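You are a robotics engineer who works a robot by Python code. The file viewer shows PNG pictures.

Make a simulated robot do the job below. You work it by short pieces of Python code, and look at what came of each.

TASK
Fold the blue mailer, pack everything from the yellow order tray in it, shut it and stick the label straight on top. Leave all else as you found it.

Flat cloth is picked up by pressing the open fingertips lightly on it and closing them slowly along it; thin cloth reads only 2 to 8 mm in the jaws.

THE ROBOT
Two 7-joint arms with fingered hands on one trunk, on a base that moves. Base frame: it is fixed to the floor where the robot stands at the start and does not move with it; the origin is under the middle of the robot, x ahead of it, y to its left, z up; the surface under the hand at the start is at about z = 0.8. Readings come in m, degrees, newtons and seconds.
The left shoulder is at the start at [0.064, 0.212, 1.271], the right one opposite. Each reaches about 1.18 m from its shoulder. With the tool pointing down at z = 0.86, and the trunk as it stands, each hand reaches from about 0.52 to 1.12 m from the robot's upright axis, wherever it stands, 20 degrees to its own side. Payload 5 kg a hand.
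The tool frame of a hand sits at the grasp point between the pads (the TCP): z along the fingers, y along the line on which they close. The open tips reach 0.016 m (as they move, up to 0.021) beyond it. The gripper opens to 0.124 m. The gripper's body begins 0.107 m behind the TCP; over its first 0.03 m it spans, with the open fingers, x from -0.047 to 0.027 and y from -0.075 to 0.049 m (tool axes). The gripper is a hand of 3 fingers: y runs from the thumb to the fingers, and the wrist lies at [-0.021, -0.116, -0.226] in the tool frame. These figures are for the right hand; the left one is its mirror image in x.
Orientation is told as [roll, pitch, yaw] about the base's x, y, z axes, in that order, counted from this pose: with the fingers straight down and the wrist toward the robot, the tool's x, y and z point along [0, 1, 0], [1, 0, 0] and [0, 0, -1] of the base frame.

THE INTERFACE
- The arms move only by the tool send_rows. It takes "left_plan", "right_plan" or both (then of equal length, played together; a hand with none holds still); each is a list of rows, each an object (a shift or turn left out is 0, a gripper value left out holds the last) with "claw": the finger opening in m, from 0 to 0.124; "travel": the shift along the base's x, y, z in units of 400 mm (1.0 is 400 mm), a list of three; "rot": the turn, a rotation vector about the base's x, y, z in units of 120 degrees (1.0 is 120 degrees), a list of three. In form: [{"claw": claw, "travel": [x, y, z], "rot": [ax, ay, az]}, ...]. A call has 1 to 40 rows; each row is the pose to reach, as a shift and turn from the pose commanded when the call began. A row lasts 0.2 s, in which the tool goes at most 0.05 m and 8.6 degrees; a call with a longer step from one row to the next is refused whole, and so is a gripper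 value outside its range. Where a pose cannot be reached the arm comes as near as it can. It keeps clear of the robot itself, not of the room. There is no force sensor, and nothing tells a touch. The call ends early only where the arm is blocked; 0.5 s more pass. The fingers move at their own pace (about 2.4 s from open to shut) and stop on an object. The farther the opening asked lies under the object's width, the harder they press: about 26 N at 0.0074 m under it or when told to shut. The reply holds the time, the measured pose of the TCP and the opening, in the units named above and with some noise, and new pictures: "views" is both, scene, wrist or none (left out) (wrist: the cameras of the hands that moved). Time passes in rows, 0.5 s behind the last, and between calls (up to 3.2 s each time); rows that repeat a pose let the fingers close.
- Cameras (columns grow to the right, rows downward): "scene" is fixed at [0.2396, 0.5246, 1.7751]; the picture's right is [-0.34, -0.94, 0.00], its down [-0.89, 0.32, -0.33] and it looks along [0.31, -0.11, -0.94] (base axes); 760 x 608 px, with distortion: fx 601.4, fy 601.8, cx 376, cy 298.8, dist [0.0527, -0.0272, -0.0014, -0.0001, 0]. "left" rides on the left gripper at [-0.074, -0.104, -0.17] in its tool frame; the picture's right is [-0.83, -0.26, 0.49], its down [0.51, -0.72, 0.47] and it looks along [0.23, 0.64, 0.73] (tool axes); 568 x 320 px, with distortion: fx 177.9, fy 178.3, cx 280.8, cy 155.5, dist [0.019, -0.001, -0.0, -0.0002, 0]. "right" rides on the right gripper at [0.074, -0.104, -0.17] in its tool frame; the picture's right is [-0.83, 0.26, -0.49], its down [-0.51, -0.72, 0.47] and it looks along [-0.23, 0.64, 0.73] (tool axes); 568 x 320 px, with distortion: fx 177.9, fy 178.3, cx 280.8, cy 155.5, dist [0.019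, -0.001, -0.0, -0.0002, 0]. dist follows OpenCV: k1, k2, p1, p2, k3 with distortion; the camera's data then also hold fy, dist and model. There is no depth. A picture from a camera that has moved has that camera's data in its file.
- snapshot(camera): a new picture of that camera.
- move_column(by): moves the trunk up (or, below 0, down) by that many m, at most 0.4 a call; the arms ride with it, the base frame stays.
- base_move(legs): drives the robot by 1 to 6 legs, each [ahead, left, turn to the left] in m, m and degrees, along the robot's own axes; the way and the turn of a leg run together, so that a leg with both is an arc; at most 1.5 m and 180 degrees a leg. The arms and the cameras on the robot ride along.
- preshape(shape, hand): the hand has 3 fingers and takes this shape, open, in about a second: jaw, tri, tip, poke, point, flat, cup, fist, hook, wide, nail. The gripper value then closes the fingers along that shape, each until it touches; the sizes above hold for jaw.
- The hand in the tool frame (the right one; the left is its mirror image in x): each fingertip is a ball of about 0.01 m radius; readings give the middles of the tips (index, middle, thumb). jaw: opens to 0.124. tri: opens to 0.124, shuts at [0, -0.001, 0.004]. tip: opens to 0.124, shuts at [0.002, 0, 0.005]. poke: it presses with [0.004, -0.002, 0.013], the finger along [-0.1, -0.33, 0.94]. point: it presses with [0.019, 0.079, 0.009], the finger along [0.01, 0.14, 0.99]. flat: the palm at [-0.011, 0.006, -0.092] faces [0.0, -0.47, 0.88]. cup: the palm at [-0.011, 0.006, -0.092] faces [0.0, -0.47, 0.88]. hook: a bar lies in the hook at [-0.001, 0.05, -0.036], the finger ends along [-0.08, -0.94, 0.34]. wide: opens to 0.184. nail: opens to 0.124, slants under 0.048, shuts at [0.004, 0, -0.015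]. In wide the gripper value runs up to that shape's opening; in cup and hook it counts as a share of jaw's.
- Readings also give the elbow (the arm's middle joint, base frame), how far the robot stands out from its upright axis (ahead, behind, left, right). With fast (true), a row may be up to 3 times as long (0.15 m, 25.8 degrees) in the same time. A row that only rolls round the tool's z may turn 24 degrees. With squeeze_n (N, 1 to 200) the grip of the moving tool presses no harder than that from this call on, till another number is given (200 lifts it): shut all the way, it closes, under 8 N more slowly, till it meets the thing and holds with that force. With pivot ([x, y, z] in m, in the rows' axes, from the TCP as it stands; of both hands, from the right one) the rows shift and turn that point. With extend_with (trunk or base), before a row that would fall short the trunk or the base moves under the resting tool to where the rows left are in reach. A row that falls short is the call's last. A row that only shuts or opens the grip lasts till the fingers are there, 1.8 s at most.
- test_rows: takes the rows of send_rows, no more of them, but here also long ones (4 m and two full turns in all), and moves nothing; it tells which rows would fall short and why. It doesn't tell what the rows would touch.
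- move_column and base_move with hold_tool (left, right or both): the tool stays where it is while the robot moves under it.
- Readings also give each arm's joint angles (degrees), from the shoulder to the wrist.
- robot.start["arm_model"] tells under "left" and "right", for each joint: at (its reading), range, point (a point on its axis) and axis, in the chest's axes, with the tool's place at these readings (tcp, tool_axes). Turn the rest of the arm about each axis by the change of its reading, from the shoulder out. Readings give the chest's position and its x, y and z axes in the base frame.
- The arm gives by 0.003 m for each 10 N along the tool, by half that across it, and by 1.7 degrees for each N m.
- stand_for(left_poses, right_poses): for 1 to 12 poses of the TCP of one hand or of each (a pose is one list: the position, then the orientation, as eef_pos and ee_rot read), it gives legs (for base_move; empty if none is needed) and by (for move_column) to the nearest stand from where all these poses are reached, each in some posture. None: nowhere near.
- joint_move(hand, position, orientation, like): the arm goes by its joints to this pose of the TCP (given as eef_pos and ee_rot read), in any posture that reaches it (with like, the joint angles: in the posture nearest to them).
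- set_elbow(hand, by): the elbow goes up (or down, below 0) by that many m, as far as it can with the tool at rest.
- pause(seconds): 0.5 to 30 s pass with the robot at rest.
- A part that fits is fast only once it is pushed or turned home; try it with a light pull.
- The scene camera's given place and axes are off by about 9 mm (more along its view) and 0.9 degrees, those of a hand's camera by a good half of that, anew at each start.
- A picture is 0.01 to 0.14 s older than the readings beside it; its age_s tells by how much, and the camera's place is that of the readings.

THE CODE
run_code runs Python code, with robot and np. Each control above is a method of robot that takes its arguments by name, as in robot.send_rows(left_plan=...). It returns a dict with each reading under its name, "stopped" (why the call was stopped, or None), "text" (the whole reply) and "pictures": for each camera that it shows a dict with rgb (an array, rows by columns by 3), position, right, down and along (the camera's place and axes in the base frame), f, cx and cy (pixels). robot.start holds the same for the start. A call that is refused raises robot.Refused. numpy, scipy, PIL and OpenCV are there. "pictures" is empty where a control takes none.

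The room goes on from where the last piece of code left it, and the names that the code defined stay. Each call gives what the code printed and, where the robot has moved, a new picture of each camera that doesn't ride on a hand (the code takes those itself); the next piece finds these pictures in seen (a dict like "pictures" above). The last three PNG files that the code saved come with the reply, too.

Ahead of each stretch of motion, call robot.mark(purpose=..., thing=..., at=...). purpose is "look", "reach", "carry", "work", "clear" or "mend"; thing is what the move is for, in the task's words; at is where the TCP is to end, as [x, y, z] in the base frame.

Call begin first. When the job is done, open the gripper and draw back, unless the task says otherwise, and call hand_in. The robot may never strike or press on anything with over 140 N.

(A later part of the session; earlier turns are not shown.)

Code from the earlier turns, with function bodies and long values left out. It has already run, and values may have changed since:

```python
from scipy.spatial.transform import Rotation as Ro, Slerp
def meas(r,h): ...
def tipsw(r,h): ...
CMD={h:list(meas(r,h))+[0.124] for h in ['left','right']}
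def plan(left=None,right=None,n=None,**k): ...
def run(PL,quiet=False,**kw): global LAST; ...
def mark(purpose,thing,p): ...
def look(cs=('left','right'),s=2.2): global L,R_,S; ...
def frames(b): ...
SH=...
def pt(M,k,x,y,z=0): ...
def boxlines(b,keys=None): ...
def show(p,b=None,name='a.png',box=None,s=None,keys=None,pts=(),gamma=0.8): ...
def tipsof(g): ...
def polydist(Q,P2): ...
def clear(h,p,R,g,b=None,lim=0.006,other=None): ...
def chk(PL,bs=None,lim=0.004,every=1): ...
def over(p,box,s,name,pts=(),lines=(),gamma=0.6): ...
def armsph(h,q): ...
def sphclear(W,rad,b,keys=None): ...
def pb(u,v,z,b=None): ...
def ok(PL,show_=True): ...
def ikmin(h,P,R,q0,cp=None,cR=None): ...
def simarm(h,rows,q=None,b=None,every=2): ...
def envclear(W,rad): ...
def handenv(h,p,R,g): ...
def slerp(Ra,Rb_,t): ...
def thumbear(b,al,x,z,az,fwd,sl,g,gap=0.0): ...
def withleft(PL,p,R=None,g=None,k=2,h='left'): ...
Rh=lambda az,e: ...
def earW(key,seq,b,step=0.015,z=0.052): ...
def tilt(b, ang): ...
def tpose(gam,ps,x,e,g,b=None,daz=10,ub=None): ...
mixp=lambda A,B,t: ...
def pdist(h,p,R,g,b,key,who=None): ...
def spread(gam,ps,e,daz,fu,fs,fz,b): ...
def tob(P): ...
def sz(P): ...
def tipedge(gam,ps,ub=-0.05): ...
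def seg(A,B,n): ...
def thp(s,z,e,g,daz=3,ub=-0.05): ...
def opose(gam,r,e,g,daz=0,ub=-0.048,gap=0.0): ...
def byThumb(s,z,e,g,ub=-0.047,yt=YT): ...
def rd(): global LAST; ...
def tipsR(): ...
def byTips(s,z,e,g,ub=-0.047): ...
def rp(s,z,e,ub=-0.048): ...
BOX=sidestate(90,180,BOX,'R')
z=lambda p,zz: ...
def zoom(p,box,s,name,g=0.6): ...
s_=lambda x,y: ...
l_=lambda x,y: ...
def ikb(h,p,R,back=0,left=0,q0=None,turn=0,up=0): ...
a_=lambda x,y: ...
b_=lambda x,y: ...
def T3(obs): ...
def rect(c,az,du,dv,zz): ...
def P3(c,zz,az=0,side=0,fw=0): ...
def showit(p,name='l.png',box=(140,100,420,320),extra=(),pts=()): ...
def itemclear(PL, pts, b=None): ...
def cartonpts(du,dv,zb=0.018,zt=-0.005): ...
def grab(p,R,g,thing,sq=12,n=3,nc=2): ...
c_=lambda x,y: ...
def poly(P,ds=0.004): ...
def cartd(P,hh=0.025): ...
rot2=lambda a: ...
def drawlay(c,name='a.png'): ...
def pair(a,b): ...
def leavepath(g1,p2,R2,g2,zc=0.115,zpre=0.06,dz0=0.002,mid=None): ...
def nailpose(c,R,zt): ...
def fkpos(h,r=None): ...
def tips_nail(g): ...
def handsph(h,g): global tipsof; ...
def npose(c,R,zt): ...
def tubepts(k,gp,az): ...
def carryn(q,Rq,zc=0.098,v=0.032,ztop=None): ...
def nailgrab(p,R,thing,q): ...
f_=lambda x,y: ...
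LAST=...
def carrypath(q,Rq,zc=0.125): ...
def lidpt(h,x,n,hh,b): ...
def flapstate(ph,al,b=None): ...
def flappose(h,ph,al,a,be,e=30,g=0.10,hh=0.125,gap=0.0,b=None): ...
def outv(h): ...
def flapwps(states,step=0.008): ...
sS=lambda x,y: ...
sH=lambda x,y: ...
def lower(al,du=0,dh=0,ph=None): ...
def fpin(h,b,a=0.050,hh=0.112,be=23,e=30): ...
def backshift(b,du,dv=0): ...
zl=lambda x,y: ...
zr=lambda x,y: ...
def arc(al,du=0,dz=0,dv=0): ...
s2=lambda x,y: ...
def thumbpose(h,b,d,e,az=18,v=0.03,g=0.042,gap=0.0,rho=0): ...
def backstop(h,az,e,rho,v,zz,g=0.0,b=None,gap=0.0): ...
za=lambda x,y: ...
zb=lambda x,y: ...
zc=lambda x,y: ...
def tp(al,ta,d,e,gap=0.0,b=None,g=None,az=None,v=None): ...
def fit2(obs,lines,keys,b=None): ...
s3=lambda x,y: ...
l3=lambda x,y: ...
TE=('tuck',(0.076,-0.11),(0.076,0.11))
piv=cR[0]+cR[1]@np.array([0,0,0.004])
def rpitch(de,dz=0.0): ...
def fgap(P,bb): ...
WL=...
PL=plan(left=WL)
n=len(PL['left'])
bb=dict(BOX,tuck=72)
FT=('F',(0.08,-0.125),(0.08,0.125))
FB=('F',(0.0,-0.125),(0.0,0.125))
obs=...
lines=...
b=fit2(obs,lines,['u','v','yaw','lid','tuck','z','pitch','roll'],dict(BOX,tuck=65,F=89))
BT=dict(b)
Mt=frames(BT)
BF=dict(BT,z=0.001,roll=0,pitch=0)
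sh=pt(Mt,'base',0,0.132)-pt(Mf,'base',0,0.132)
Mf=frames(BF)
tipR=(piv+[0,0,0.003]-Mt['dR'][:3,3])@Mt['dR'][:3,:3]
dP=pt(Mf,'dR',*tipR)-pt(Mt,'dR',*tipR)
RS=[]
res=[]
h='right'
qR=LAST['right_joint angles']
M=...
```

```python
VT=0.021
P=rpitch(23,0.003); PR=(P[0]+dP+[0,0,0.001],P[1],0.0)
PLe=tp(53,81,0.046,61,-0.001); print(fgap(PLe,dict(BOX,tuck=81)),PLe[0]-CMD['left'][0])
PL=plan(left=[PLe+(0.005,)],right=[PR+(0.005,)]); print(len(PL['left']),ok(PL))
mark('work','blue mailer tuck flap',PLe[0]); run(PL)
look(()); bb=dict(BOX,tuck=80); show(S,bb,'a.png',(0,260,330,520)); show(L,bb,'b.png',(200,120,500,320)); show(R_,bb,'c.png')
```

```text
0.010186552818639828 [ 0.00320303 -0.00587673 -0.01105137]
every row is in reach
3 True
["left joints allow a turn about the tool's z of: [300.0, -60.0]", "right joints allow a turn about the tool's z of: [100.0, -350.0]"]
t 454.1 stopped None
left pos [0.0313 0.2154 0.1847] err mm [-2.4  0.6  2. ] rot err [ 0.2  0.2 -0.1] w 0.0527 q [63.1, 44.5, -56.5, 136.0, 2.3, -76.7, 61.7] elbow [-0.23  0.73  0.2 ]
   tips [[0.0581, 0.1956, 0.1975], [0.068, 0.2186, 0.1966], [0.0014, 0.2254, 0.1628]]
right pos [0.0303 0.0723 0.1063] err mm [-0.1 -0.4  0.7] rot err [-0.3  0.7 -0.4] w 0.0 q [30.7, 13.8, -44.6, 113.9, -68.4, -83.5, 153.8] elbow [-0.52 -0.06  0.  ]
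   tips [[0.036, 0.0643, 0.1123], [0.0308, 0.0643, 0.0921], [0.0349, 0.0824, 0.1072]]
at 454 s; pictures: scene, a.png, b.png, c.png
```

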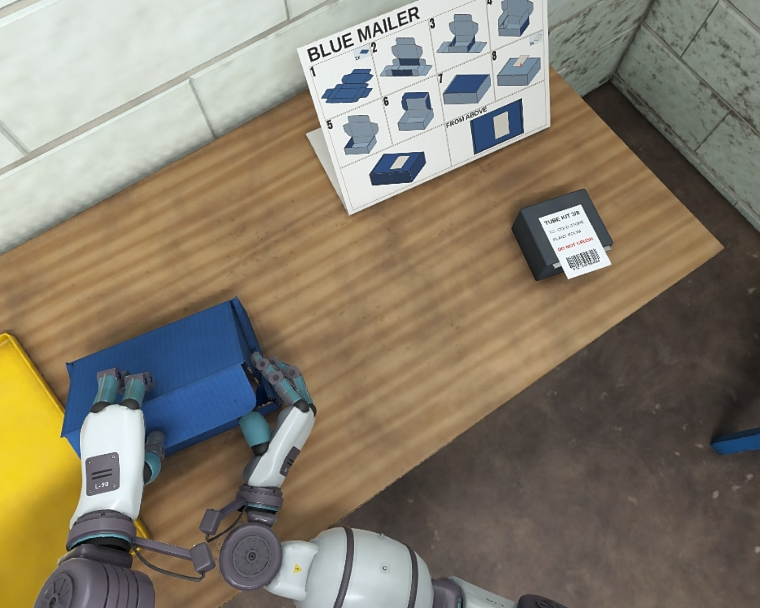

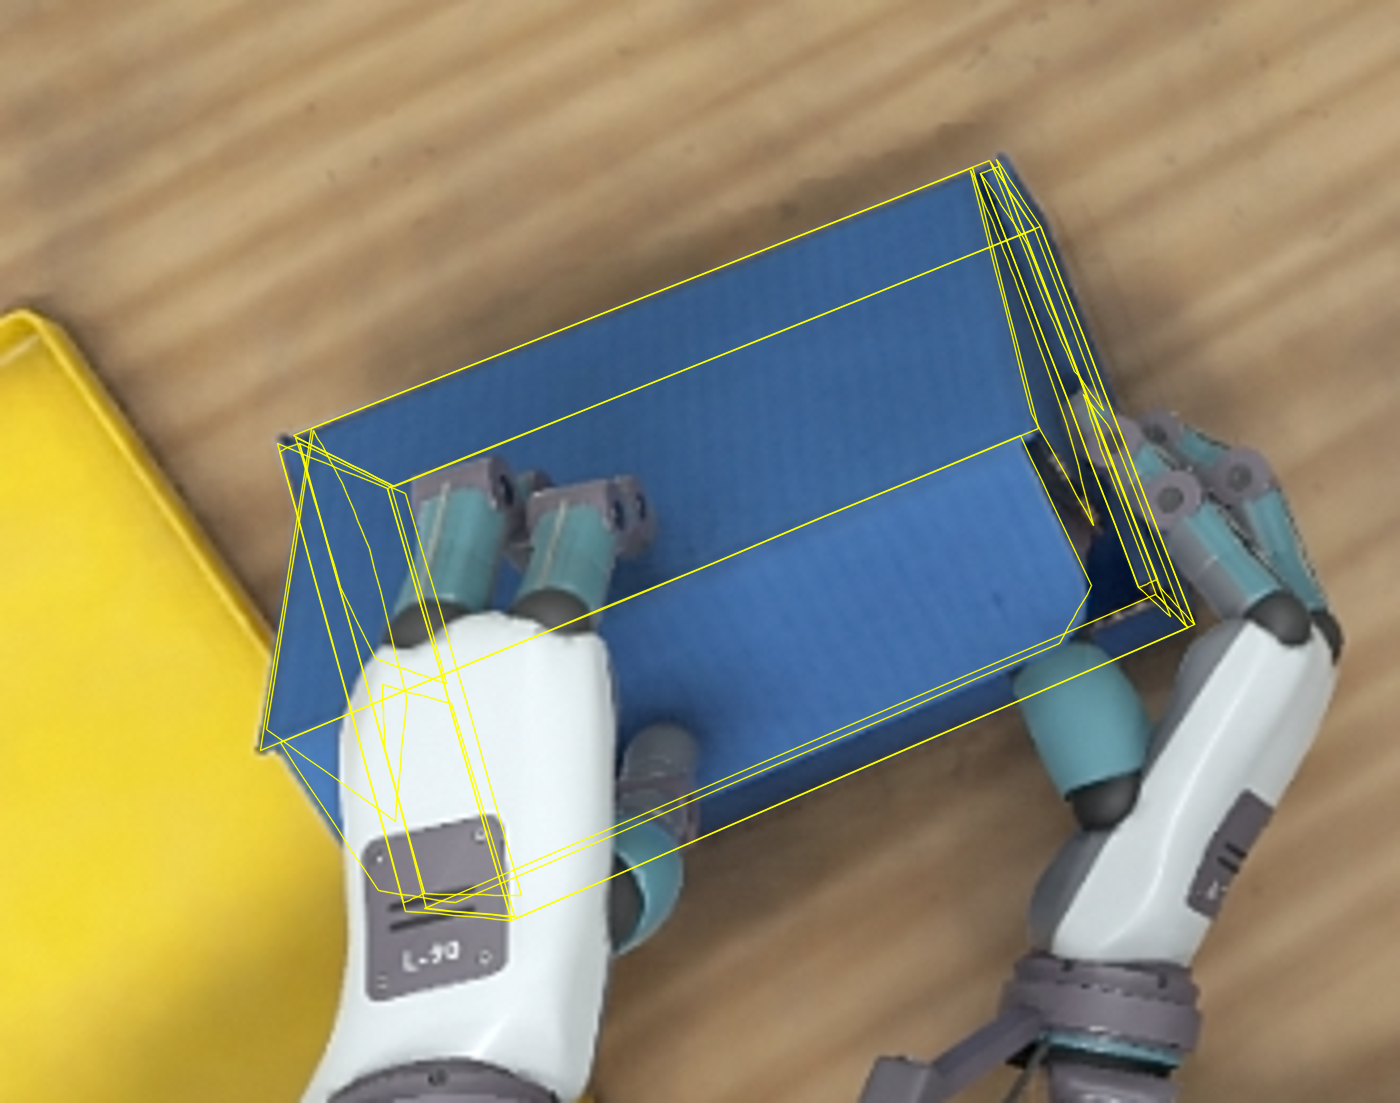

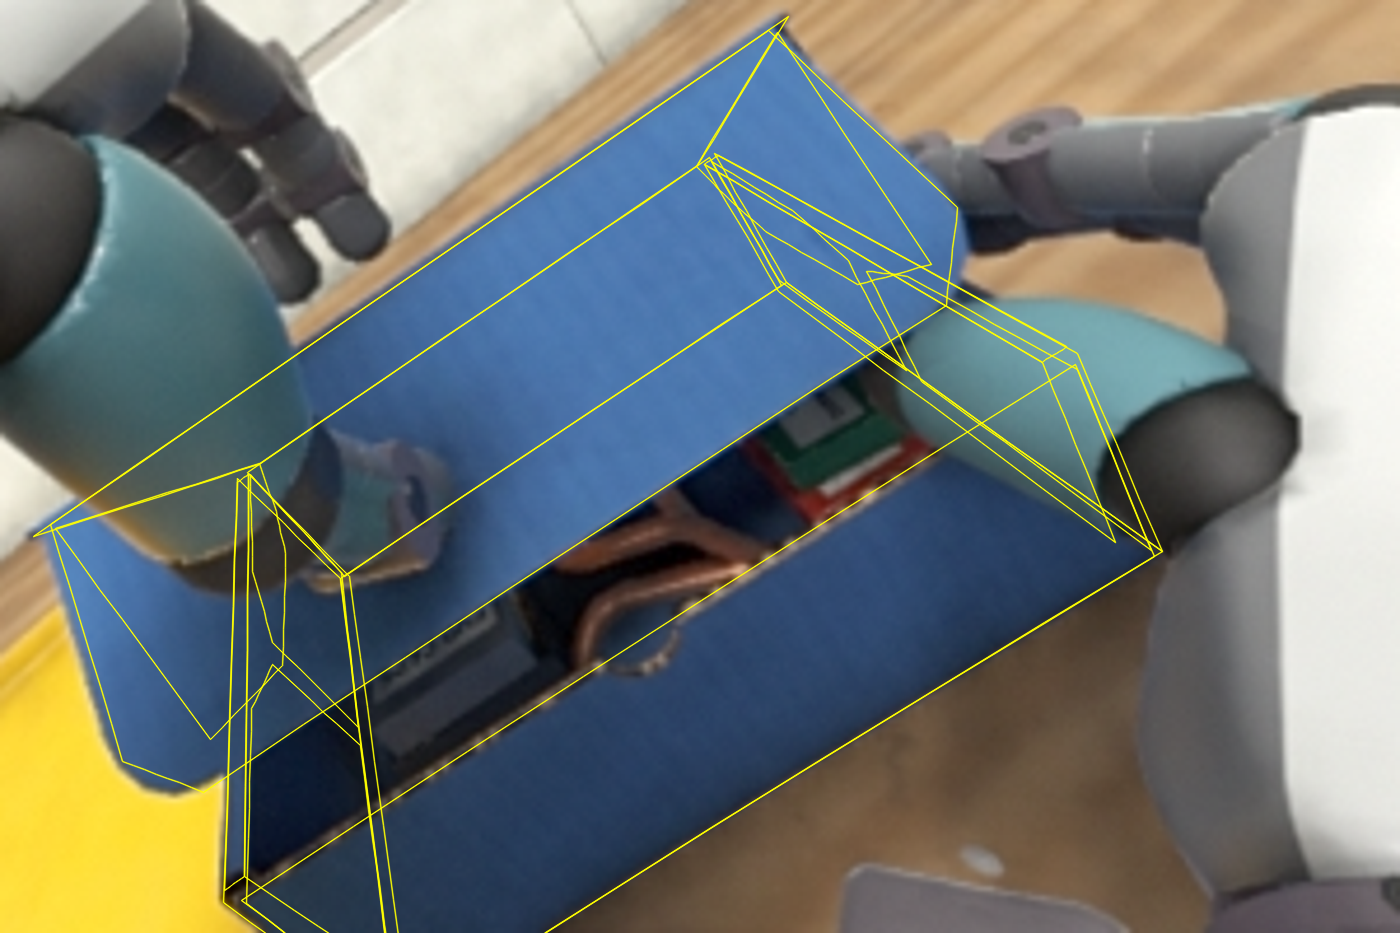

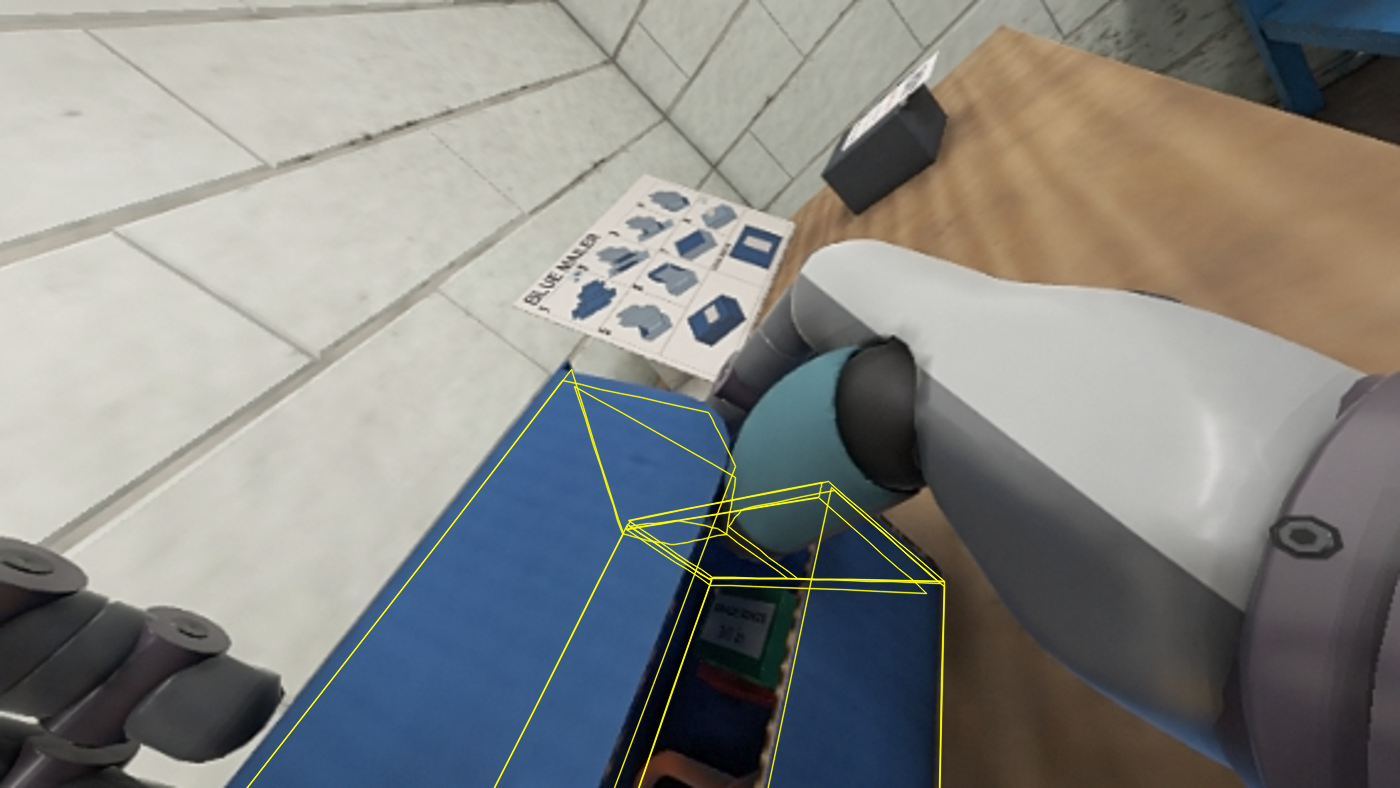

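```python
BOX['tuck']=80; h='right'
R0=CMD[h][1]; t0=tob(CMD[h][0]); print(t0)
pS,RSt,gS,uS=backstop(h,92,48,-90,0.015,0.055,0.0,gap=0.022); tS=tob(pS); print(tS)
W=[(pb(t0[0],t0[1]-0.001,t0[2]),R0,0.024,0.02),
   (pb(t0[0]-0.045,t0[1]-0.005,t0[2]-0.002),R0,0.026,0.02),
   (pb(t0[0]-0.06,t0[1]-0.03,t0[2]+0.002),slerp(R0,RSt,0.03),0.026,0.02),
   (pb(-0.06,-0.185,0.125),slerp(R0,RSt,0.2),0.015),
   (pb(0.05,-0.19,0.125),slerp(R0,RSt,0.55),0.0),
   (pb(0.15,-0.12,0.095),slerp(R0,RSt,0.85),0.0),
   (pb(0.17,-0.04,0.068),RSt,0.0),
   (pS,RSt,0.0,0.03)]
PL=plan(right=W); print(len(PL[h]),ok(PL)); chk(PL,lim=0.012); simarm(h,PL[h],every=3)
```

```text
[-0.03630833 -0.12465515  0.10558382]
[0.15986001 0.01232511 0.05797258]
every row is in reach
21 True
0 {'right': {'tuck': ('thumb', 2), 'eFR': ('middle', 6), 'dR': ('thumb', -1), 'oR': ('middle', 1), 'sR': ('middle', 1), 'iR': ('middle', 6)}}
1 {'right': {'tuck': ('thumb', 3), 'eFR': ('middle', 10), 'dR': ('thumb', 4), 'oR': ('middle', 5), 'sR': ('middle', 5), 'iR': ('middle', 11)}}
2 {'right': {'tuck': ('thumb', 7), 'dR': ('thumb', 5), 'oR': ('middle', 8), 'sR': ('middle', 8)}}
3 {'right': {'tuck': ('thumb', 12), 'dR': ('thumb', 4), 'oR': ('middle', 10), 'sR': ('middle', 10)}}
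4 {'right': {'F': ('thumb', 11), 'dR': ('thumb', 10)}}
0 [0.03  0.072 0.106] [ 31  14 -45 114 -68 -83 155] 0.0 0.0 el [-0.53 -0.06  0.01] env 33 box 172
3 [-0.     0.075  0.104] [ 28  15 -46 117 -70 -84 155] 0.0 0.0 el [-0.55 -0.07  0.01] env 51 box 201
6 [-0.024  0.042  0.113] [ 25  24 -44 125 -63 -80 151] 0.0 0.0 el [-0.58 -0.14  0.02] env 90 box 229
9 [0.033 0.009 0.125] [ 33  39 -41 126 -37 -65 141] 0.0 0.0 el [-0.55 -0.25  0.09] env 102 box 216
12 [ 0.104 -0.007  0.125] [ 49  49 -46 118  -8 -47 127] 0.0 0.0 el [-0.48 -0.33  0.18] env 119 box 207
15 [0.19  0.033 0.102] [ 73  47 -65 101  24 -33 102] 0.0 0.0 el [-0.37 -0.33  0.25] env 152 box 165
18 [0.247 0.115 0.069] [ 90  36 -83  83  62 -27  67] 0.0 0.0 el [-0.26 -0.27  0.31] env 152 box 109
20 [0.248 0.172 0.058] [ 89  31 -82  82  55 -29  73] 0.0 0.0 el [-0.24 -0.24  0.29] env 161 box 58
at 454 s; pictures: scene
```

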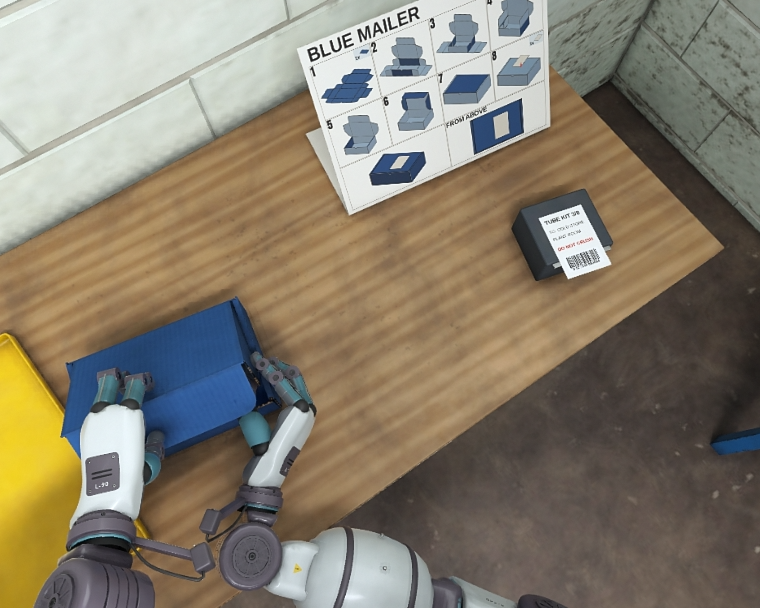

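```python
PLall=PL; P1={h:PLall[h][:7]}
mark('clear','blue mailer dust flap',P1[h][-1][0]); run(P1)
look(()); show(S,BOX,'a.png',(0,260,330,520)); show(L,BOX,'b.png',(200,120,500,320)); show(R_,BOX,'c.png')
```

```text
["right joints allow a turn about the tool's z of: [120.0, -160.0]"]
t 457.8 stopped None
left pos [0.0323 0.2156 0.1832] err mm [-1.4  0.8  0.5] rot err [ 0.   0.1 -0. ] w 0.051 q [63.0, 44.5, -56.4, 135.9, 2.1, -76.6, 61.8] elbow [-0.23  0.73  0.2 ]
   tips [[0.0591, 0.1958, 0.1961], [0.0689, 0.2188, 0.1952], [0.0026, 0.2257, 0.1617]]
right pos [-0.0251  0.0417  0.1119] err mm [-1.  -0.5 -1.4] rot err [-0.4 -0.  -0.2] w 0.0233 q [25.4, 24.5, -44.2, 124.7, -63.1, -80.0, 151.1] elbow [-0.58 -0.14  0.02]
   tips [[-0.0178, 0.0225, 0.121], [-0.0215, 0.0195, 0.0985], [-0.0237, 0.0638, 0.1092]]
at 458 s; pictures: scene, a.png, b.png, c.png
```

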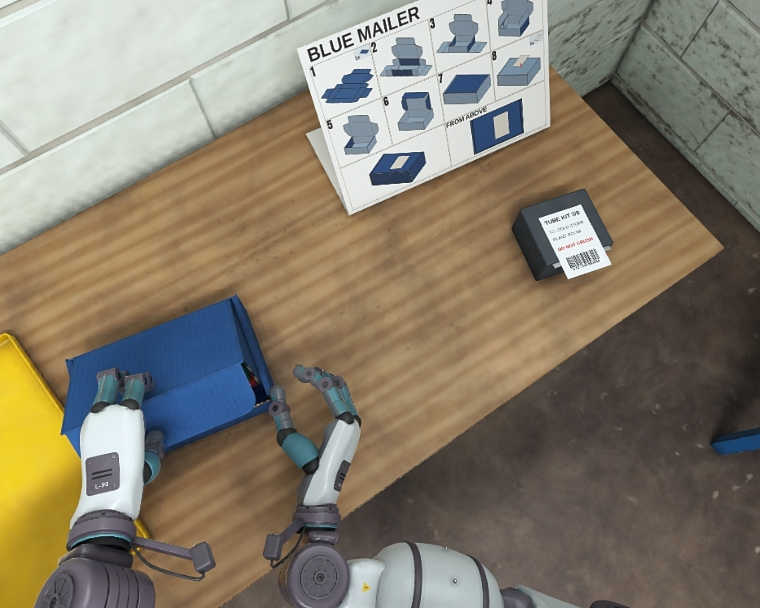

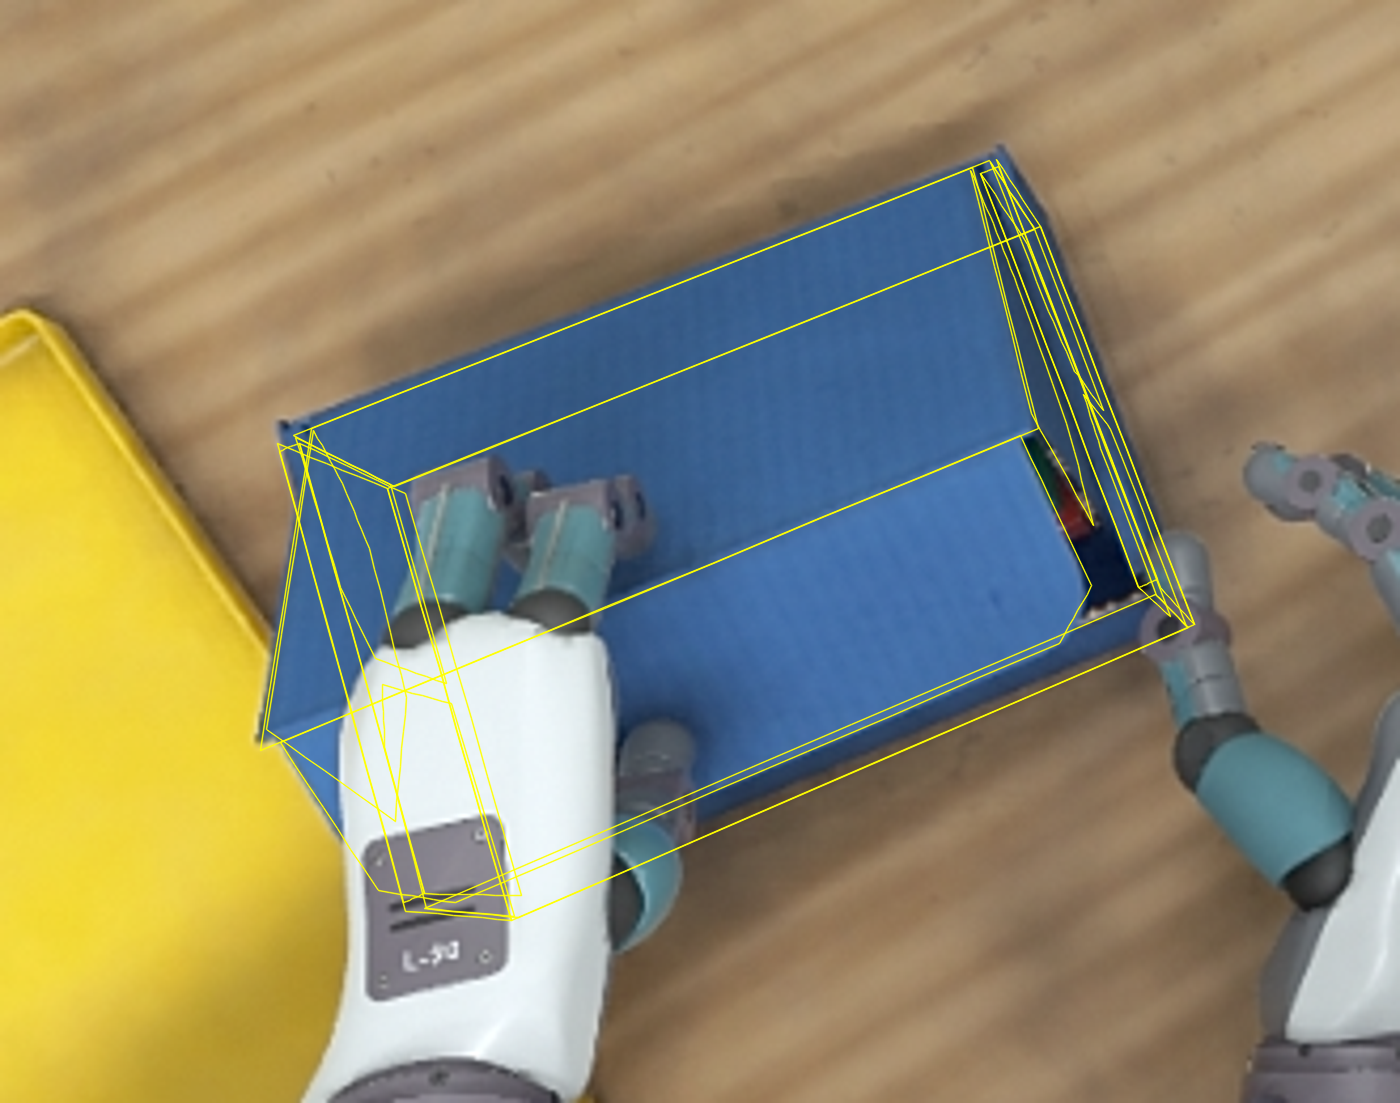

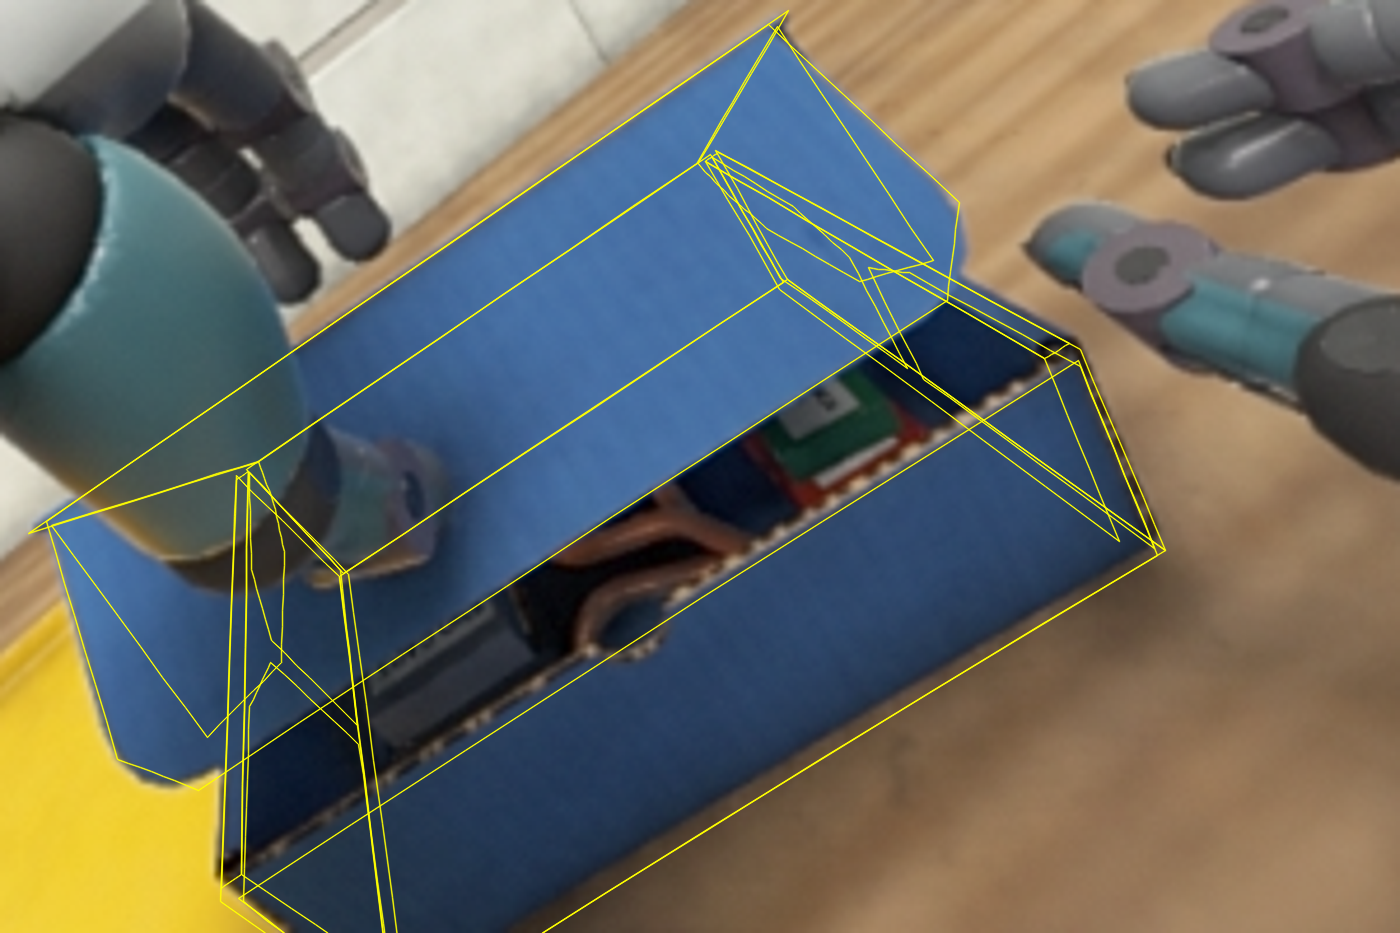

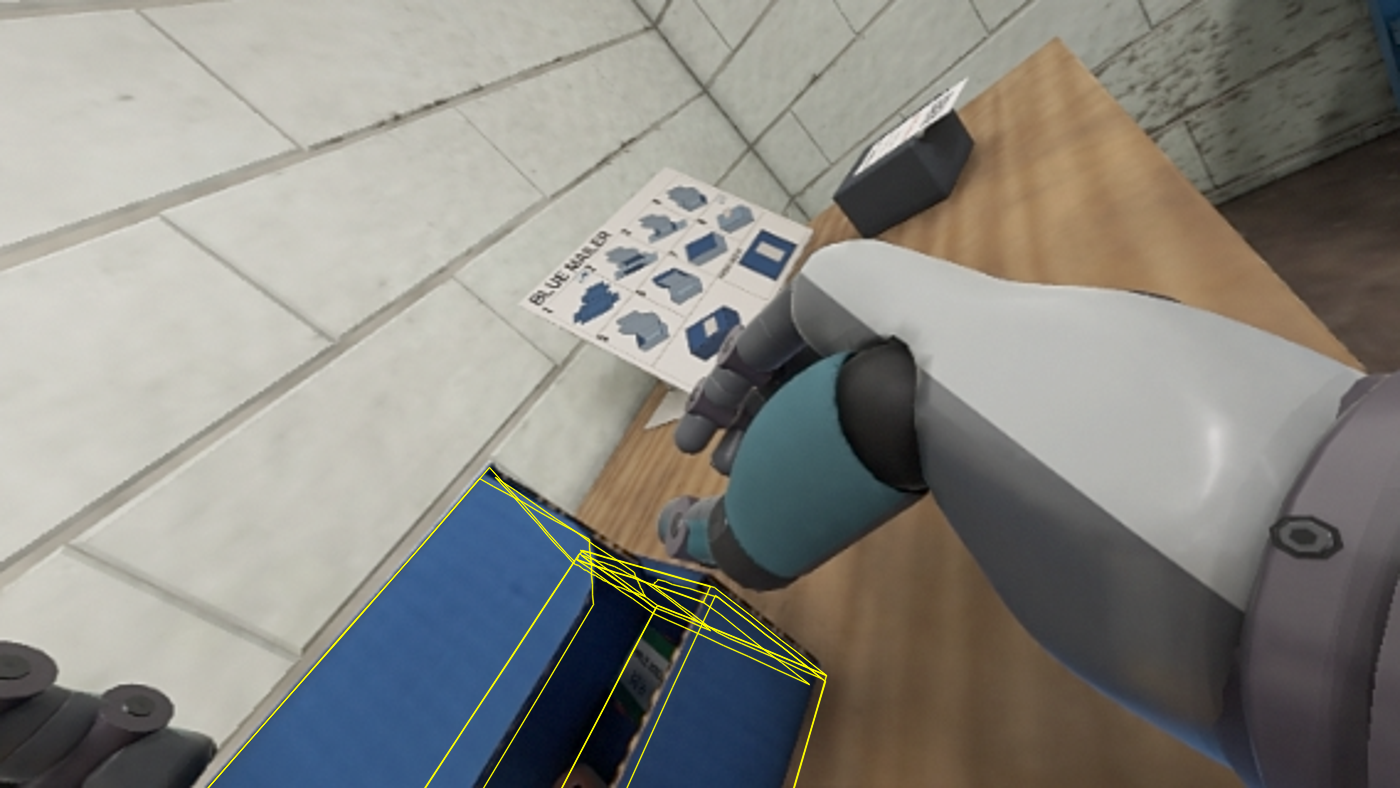

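```python
obs=[(S,('lid',0.171,-0.123),s3(1040,427)),(S,('lid',0.171,0.123),s3(256,742)),(L,('lid',0.171,-0.123),l3(783,15)),(L,('lid',0.171,0.123),l3(36,527)),(S,('oR',0.081,0.087),s3(1000,147)),(S,('oL',0.081,-0.087),s3(277,425)),(S,('base',0.087,-0.132),s3(1046,212)),(L,('oL',0.081,0.087),l3(217,873)),(L,('oR',0.081,-0.087),l3(1076,342)),(L,('base',-0.087,-0.132),l3(1162,537)),(R_,('lid',0.171,-0.123),sH(490,463)),(R_,('base',-0.087,-0.132),sH(820,672))]
lines=[(S,*TE,s3(1000,672)),(S,*TE,s3(720,792)),(L,*TE,l3(700,452)),(L,*TE,l3(300,712)),(R_,*TE,sH(560,645)),(R_,*TE,sH(480,775)),
(L,*FT,l3(880,468)),(L,*FT,l3(420,755)),(L,*FB,l3(1000,632)),(L,*FB,l3(560,900)),(R_,*FT,sH(680,650)),(R_,*FT,sH(625,765))]
b=fit2(obs,lines,['u','v','yaw','lid','tuck','F'],BOX); BOX.update(b); M=frames(BOX)
print(((tipsw(LAST,'left')-M['tuck'][:3,3])@M['tuck'][:3,:3]).round(4)); print(((tipsw(LAST,'left')-M['lid'][:3,3])@M['lid'][:3,:3]).round(4))
h='right'; Rn=CMD[h][1]
pS,RSt,gS,uS=backstop(h,92,48,-90,0.02,0.055,0.0,gap=0.001); tS=tob(pS); print(tS)
W=[(pb(-0.06,-0.185,0.125),slerp(R0,RSt,0.2),0.015),
   (pb(0.05,-0.19,0.125),slerp(R0,RSt,0.55),0.0),
   (pb(0.145,-0.12,0.095),slerp(R0,RSt,0.85),0.0),
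   (pb(0.16,-0.03,0.065),RSt,0.0),
   (pb(tS[0]+0.01,tS[1]-0.005,tS[2]),RSt,0.0,0.03),(pS,RSt,0.0,0.008)]
PL=plan(right=W); print(len(PL[h]),ok(PL)); chk(PL,lim=0.012); simarm(h,PL[h],every=4)
```

```text
{'u': 0.0925, 'v': 0.1868, 'yaw': -10.9, 'lid': 53.5, 'tuck': 74.4, 'F': 90.2} res [1.5 1.9 1.3 1.1 0.8 0.9 1.6 1.7 1.1 1.6 1.9 1.  0.4 0.1 0.2 0.  0.1 0.1
 1.1 0.4 0.2 0.1 0.8 1. ]
[[-0.0181  0.0026 -0.0011]
 [-0.0218  0.027   0.0029]
 [ 0.0513  0.0213 -0.0106]]
[[ 0.1671  0.0026 -0.0178]
 [ 0.1623  0.027  -0.0202]
 [ 0.195   0.0213  0.0466]]
[0.13547357 0.01732511 0.05797258]
every row is in reach
15 True
13 {'right': {'B': ('thumb', 7), 'lid': ('thumb', 7)}}
14 {'right': {'B': ('thumb', 1), 'lid': ('thumb', 1)}}
0 [-0.008  0.024  0.121] [ 27  30 -42 127 -54 -75 148] 0.0 0.0 el [-0.57 -0.18  0.05] env 97 box 224
4 [ 0.086 -0.004  0.125] [ 44  47 -44 121 -17 -53 132] 0.0 0.0 el [-0.5  -0.31  0.15] env 109 box 203
8 [0.196 0.034 0.1  ] [ 75  47 -66  99  27 -32  99] 0.0 0.0 el [-0.36 -0.33  0.26] env 155 box 163
12 [0.24  0.155 0.061] [ 89  33 -82  84  55 -29  74] 0.0 0.0 el [-0.25 -0.25  0.29] env 163 box 70
14 [0.229 0.178 0.058] [ 87  32 -81  86  50 -31  78] 0.0 0.0 el [-0.25 -0.25  0.28] env 158 box 49
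at 458 s; pictures: scene
```

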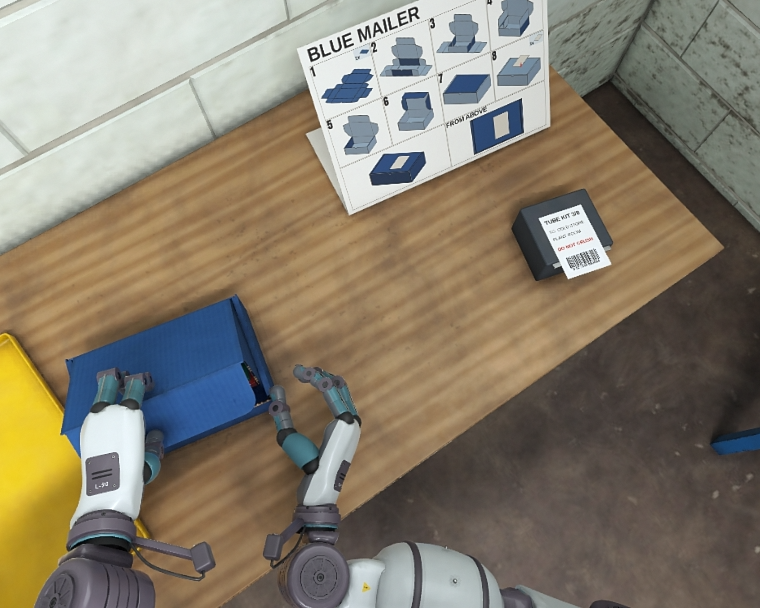

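```python
mark('reach','blue mailer back wall',pS); run(PL)
look(()); show(S,BOX,'a.png',(0,260,330,520)); show(L,BOX,'b.png',(200,120,500,320)); show(R_,BOX,'c.png')
```

```text
["right joints allow a turn about the tool's z of: [160.0, -20.0]"]
t 461.2 stopped None
left pos [0.0324 0.2153 0.1833] err mm [-1.3  0.5  0.6] rot err [ 0.1  0.1 -0.1] w 0.0513 q [63.0, 44.4, -56.5, 135.9, 2.1, -76.5, 61.7] elbow [-0.23  0.73  0.2 ]
   tips [[0.0592, 0.1954, 0.1962], [0.0691, 0.2184, 0.1953], [0.0027, 0.2254, 0.1618]]
right pos [0.2304 0.1768 0.0583] err mm [ 1.6 -1.5  0.3] rot err [-0.3 -0.4  0.3] w 0.0001 q [88.7, 32.7, -83.2, 86.2, 49.8, -29.5, 79.4] elbow [-0.25 -0.25  0.29]
   tips [[0.2368, 0.1872, 0.0612], [0.2316, 0.1666, 0.0462], [0.2261, 0.1785, 0.0572]]
at 461 s; pictures: scene, a.png, b.png, c.png
```

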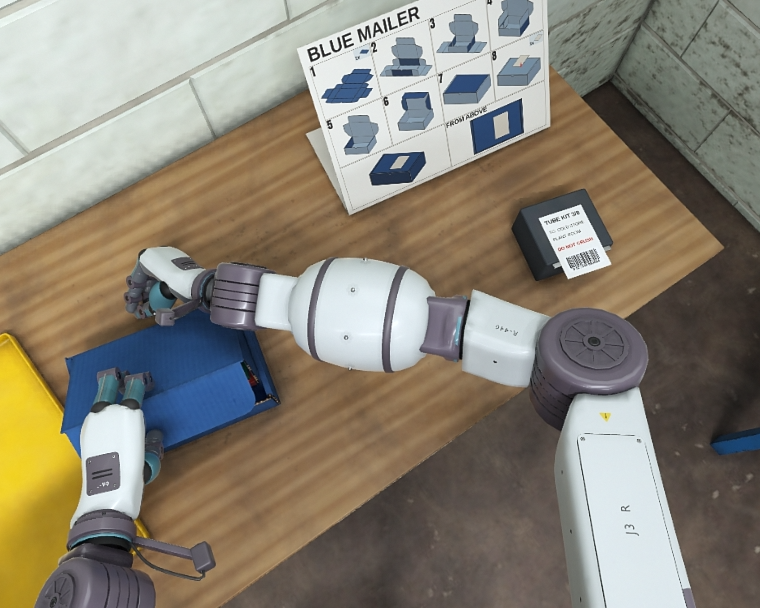

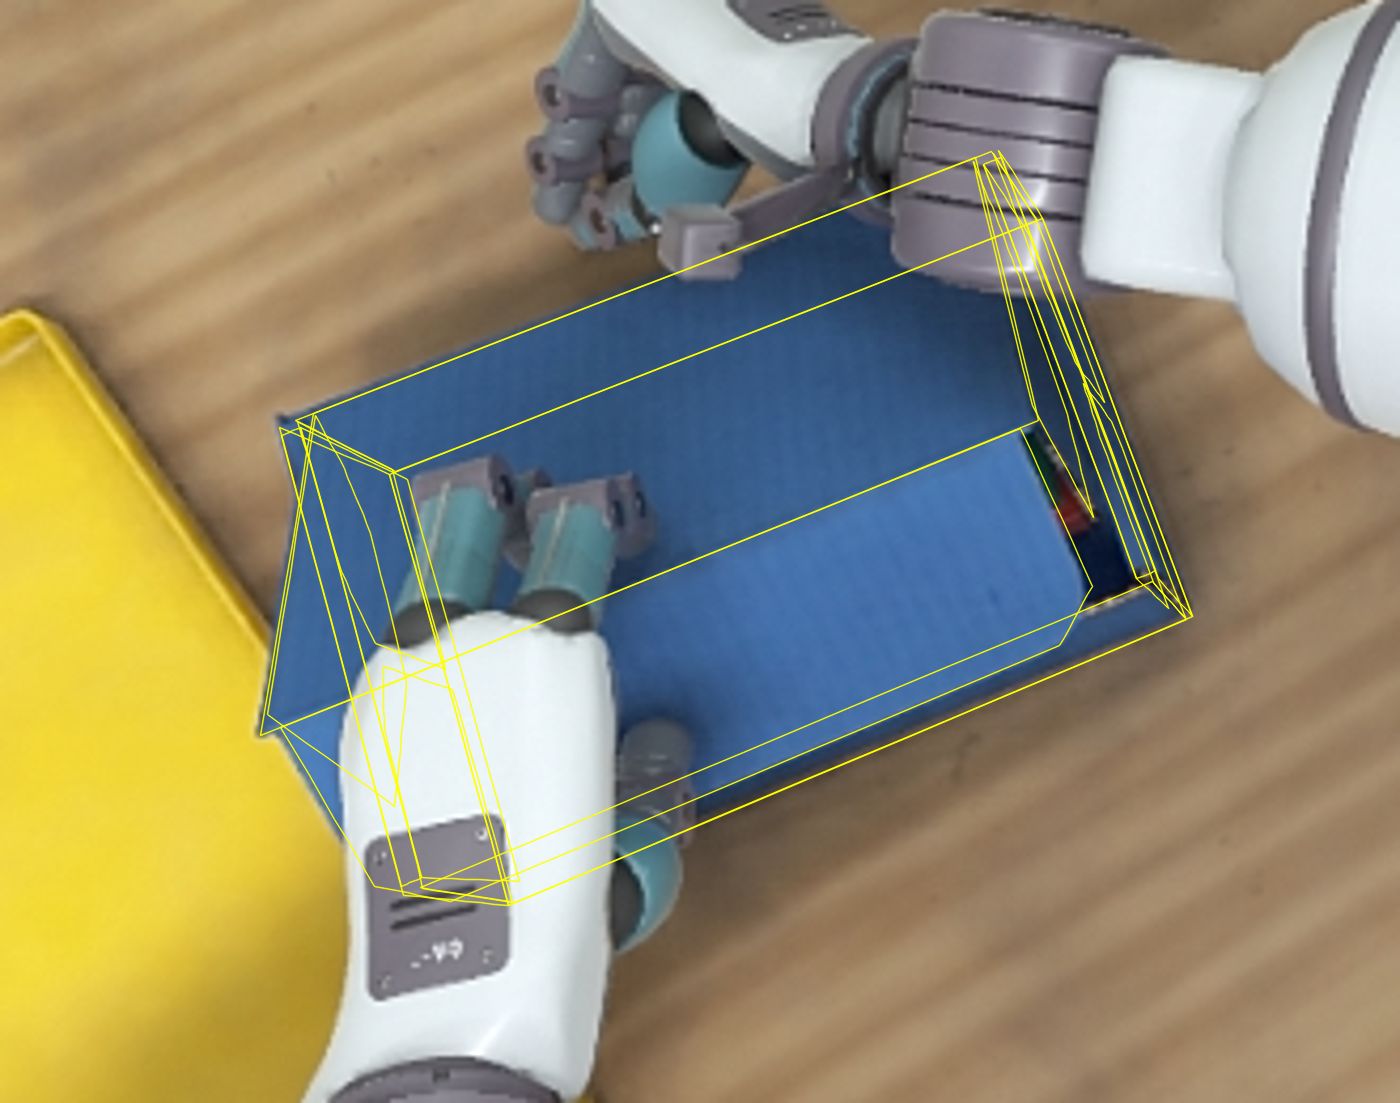

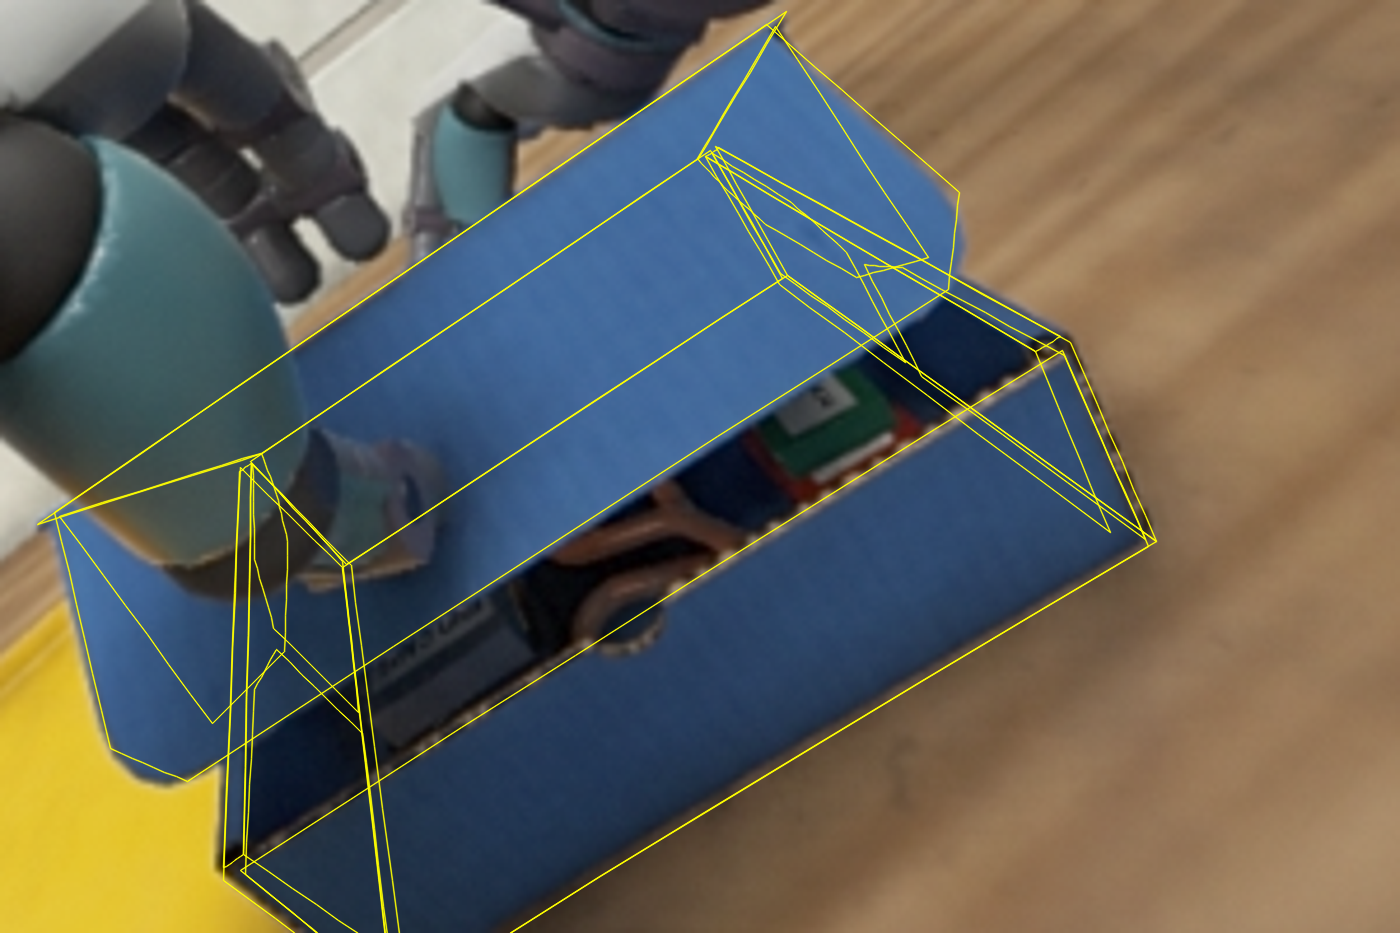

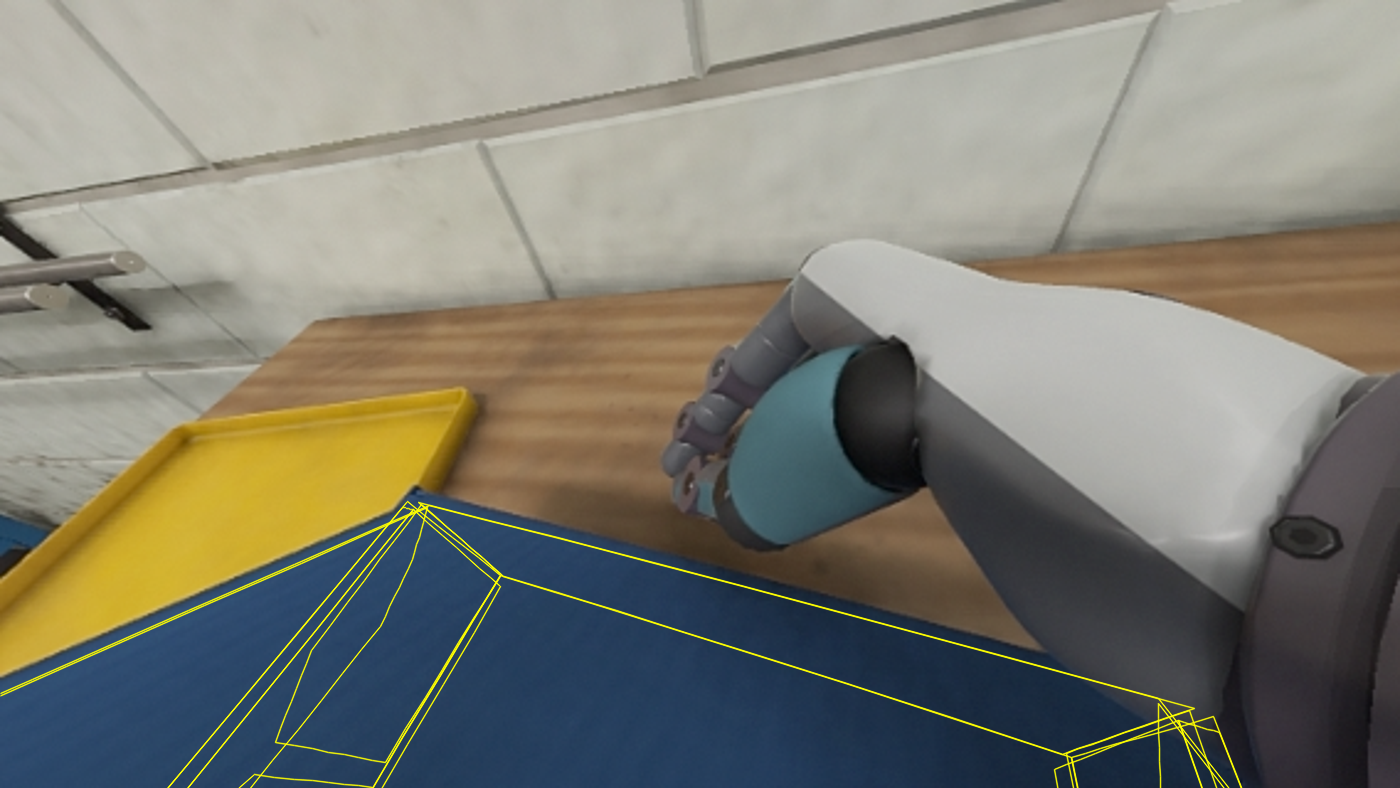

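```python
pR,RR=meas(LAST,'right'); print(((tipsw(LAST,'right')-pR)@RR).round(4), tipsof(0.0))
C,rad,nm=handsph('right',0.0); Wc=C@RR.T+pR; idx=[i for i,n in enumerate(nm) if n=='thumb']
over(R_,(240,120,420,270),7.5,'c.png',pts=Wc[idx],lines=boxlines(BOX,['lid','B']),gamma=0.7)
over(S,(110,230,230,340),10,'a.png',pts=Wc[idx],lines=boxlines(BOX,['lid']),gamma=0.7)
for i in idx[::3]: print(tob(Wc[i]).round(3),round(rad[i],4))
```

```text
[[ 0.0103  0.0048  0.0053]
 [-0.0155  0.0026  0.0024]
 [ 0.     -0.0045  0.0015]] [[ 0.0088  0.01    0.0045]
 [-0.016   0.01    0.0048]
 [ 0.     -0.0105  0.003 ]]
[ 0.105 -0.062  0.147] 0.022
[ 0.103 -0.051  0.135] 0.0208
[ 0.1   -0.041  0.123] 0.0196
[ 0.098 -0.03   0.111] 0.0184
[ 0.099 -0.022  0.102] 0.0155
[ 0.104 -0.01   0.088] 0.014
[ 0.107 -0.001  0.079] 0.013
[0.117 0.009 0.068] 0.0122
[0.127 0.019 0.057] 0.0115
at 461 s; pictures: c.png, a.png
```

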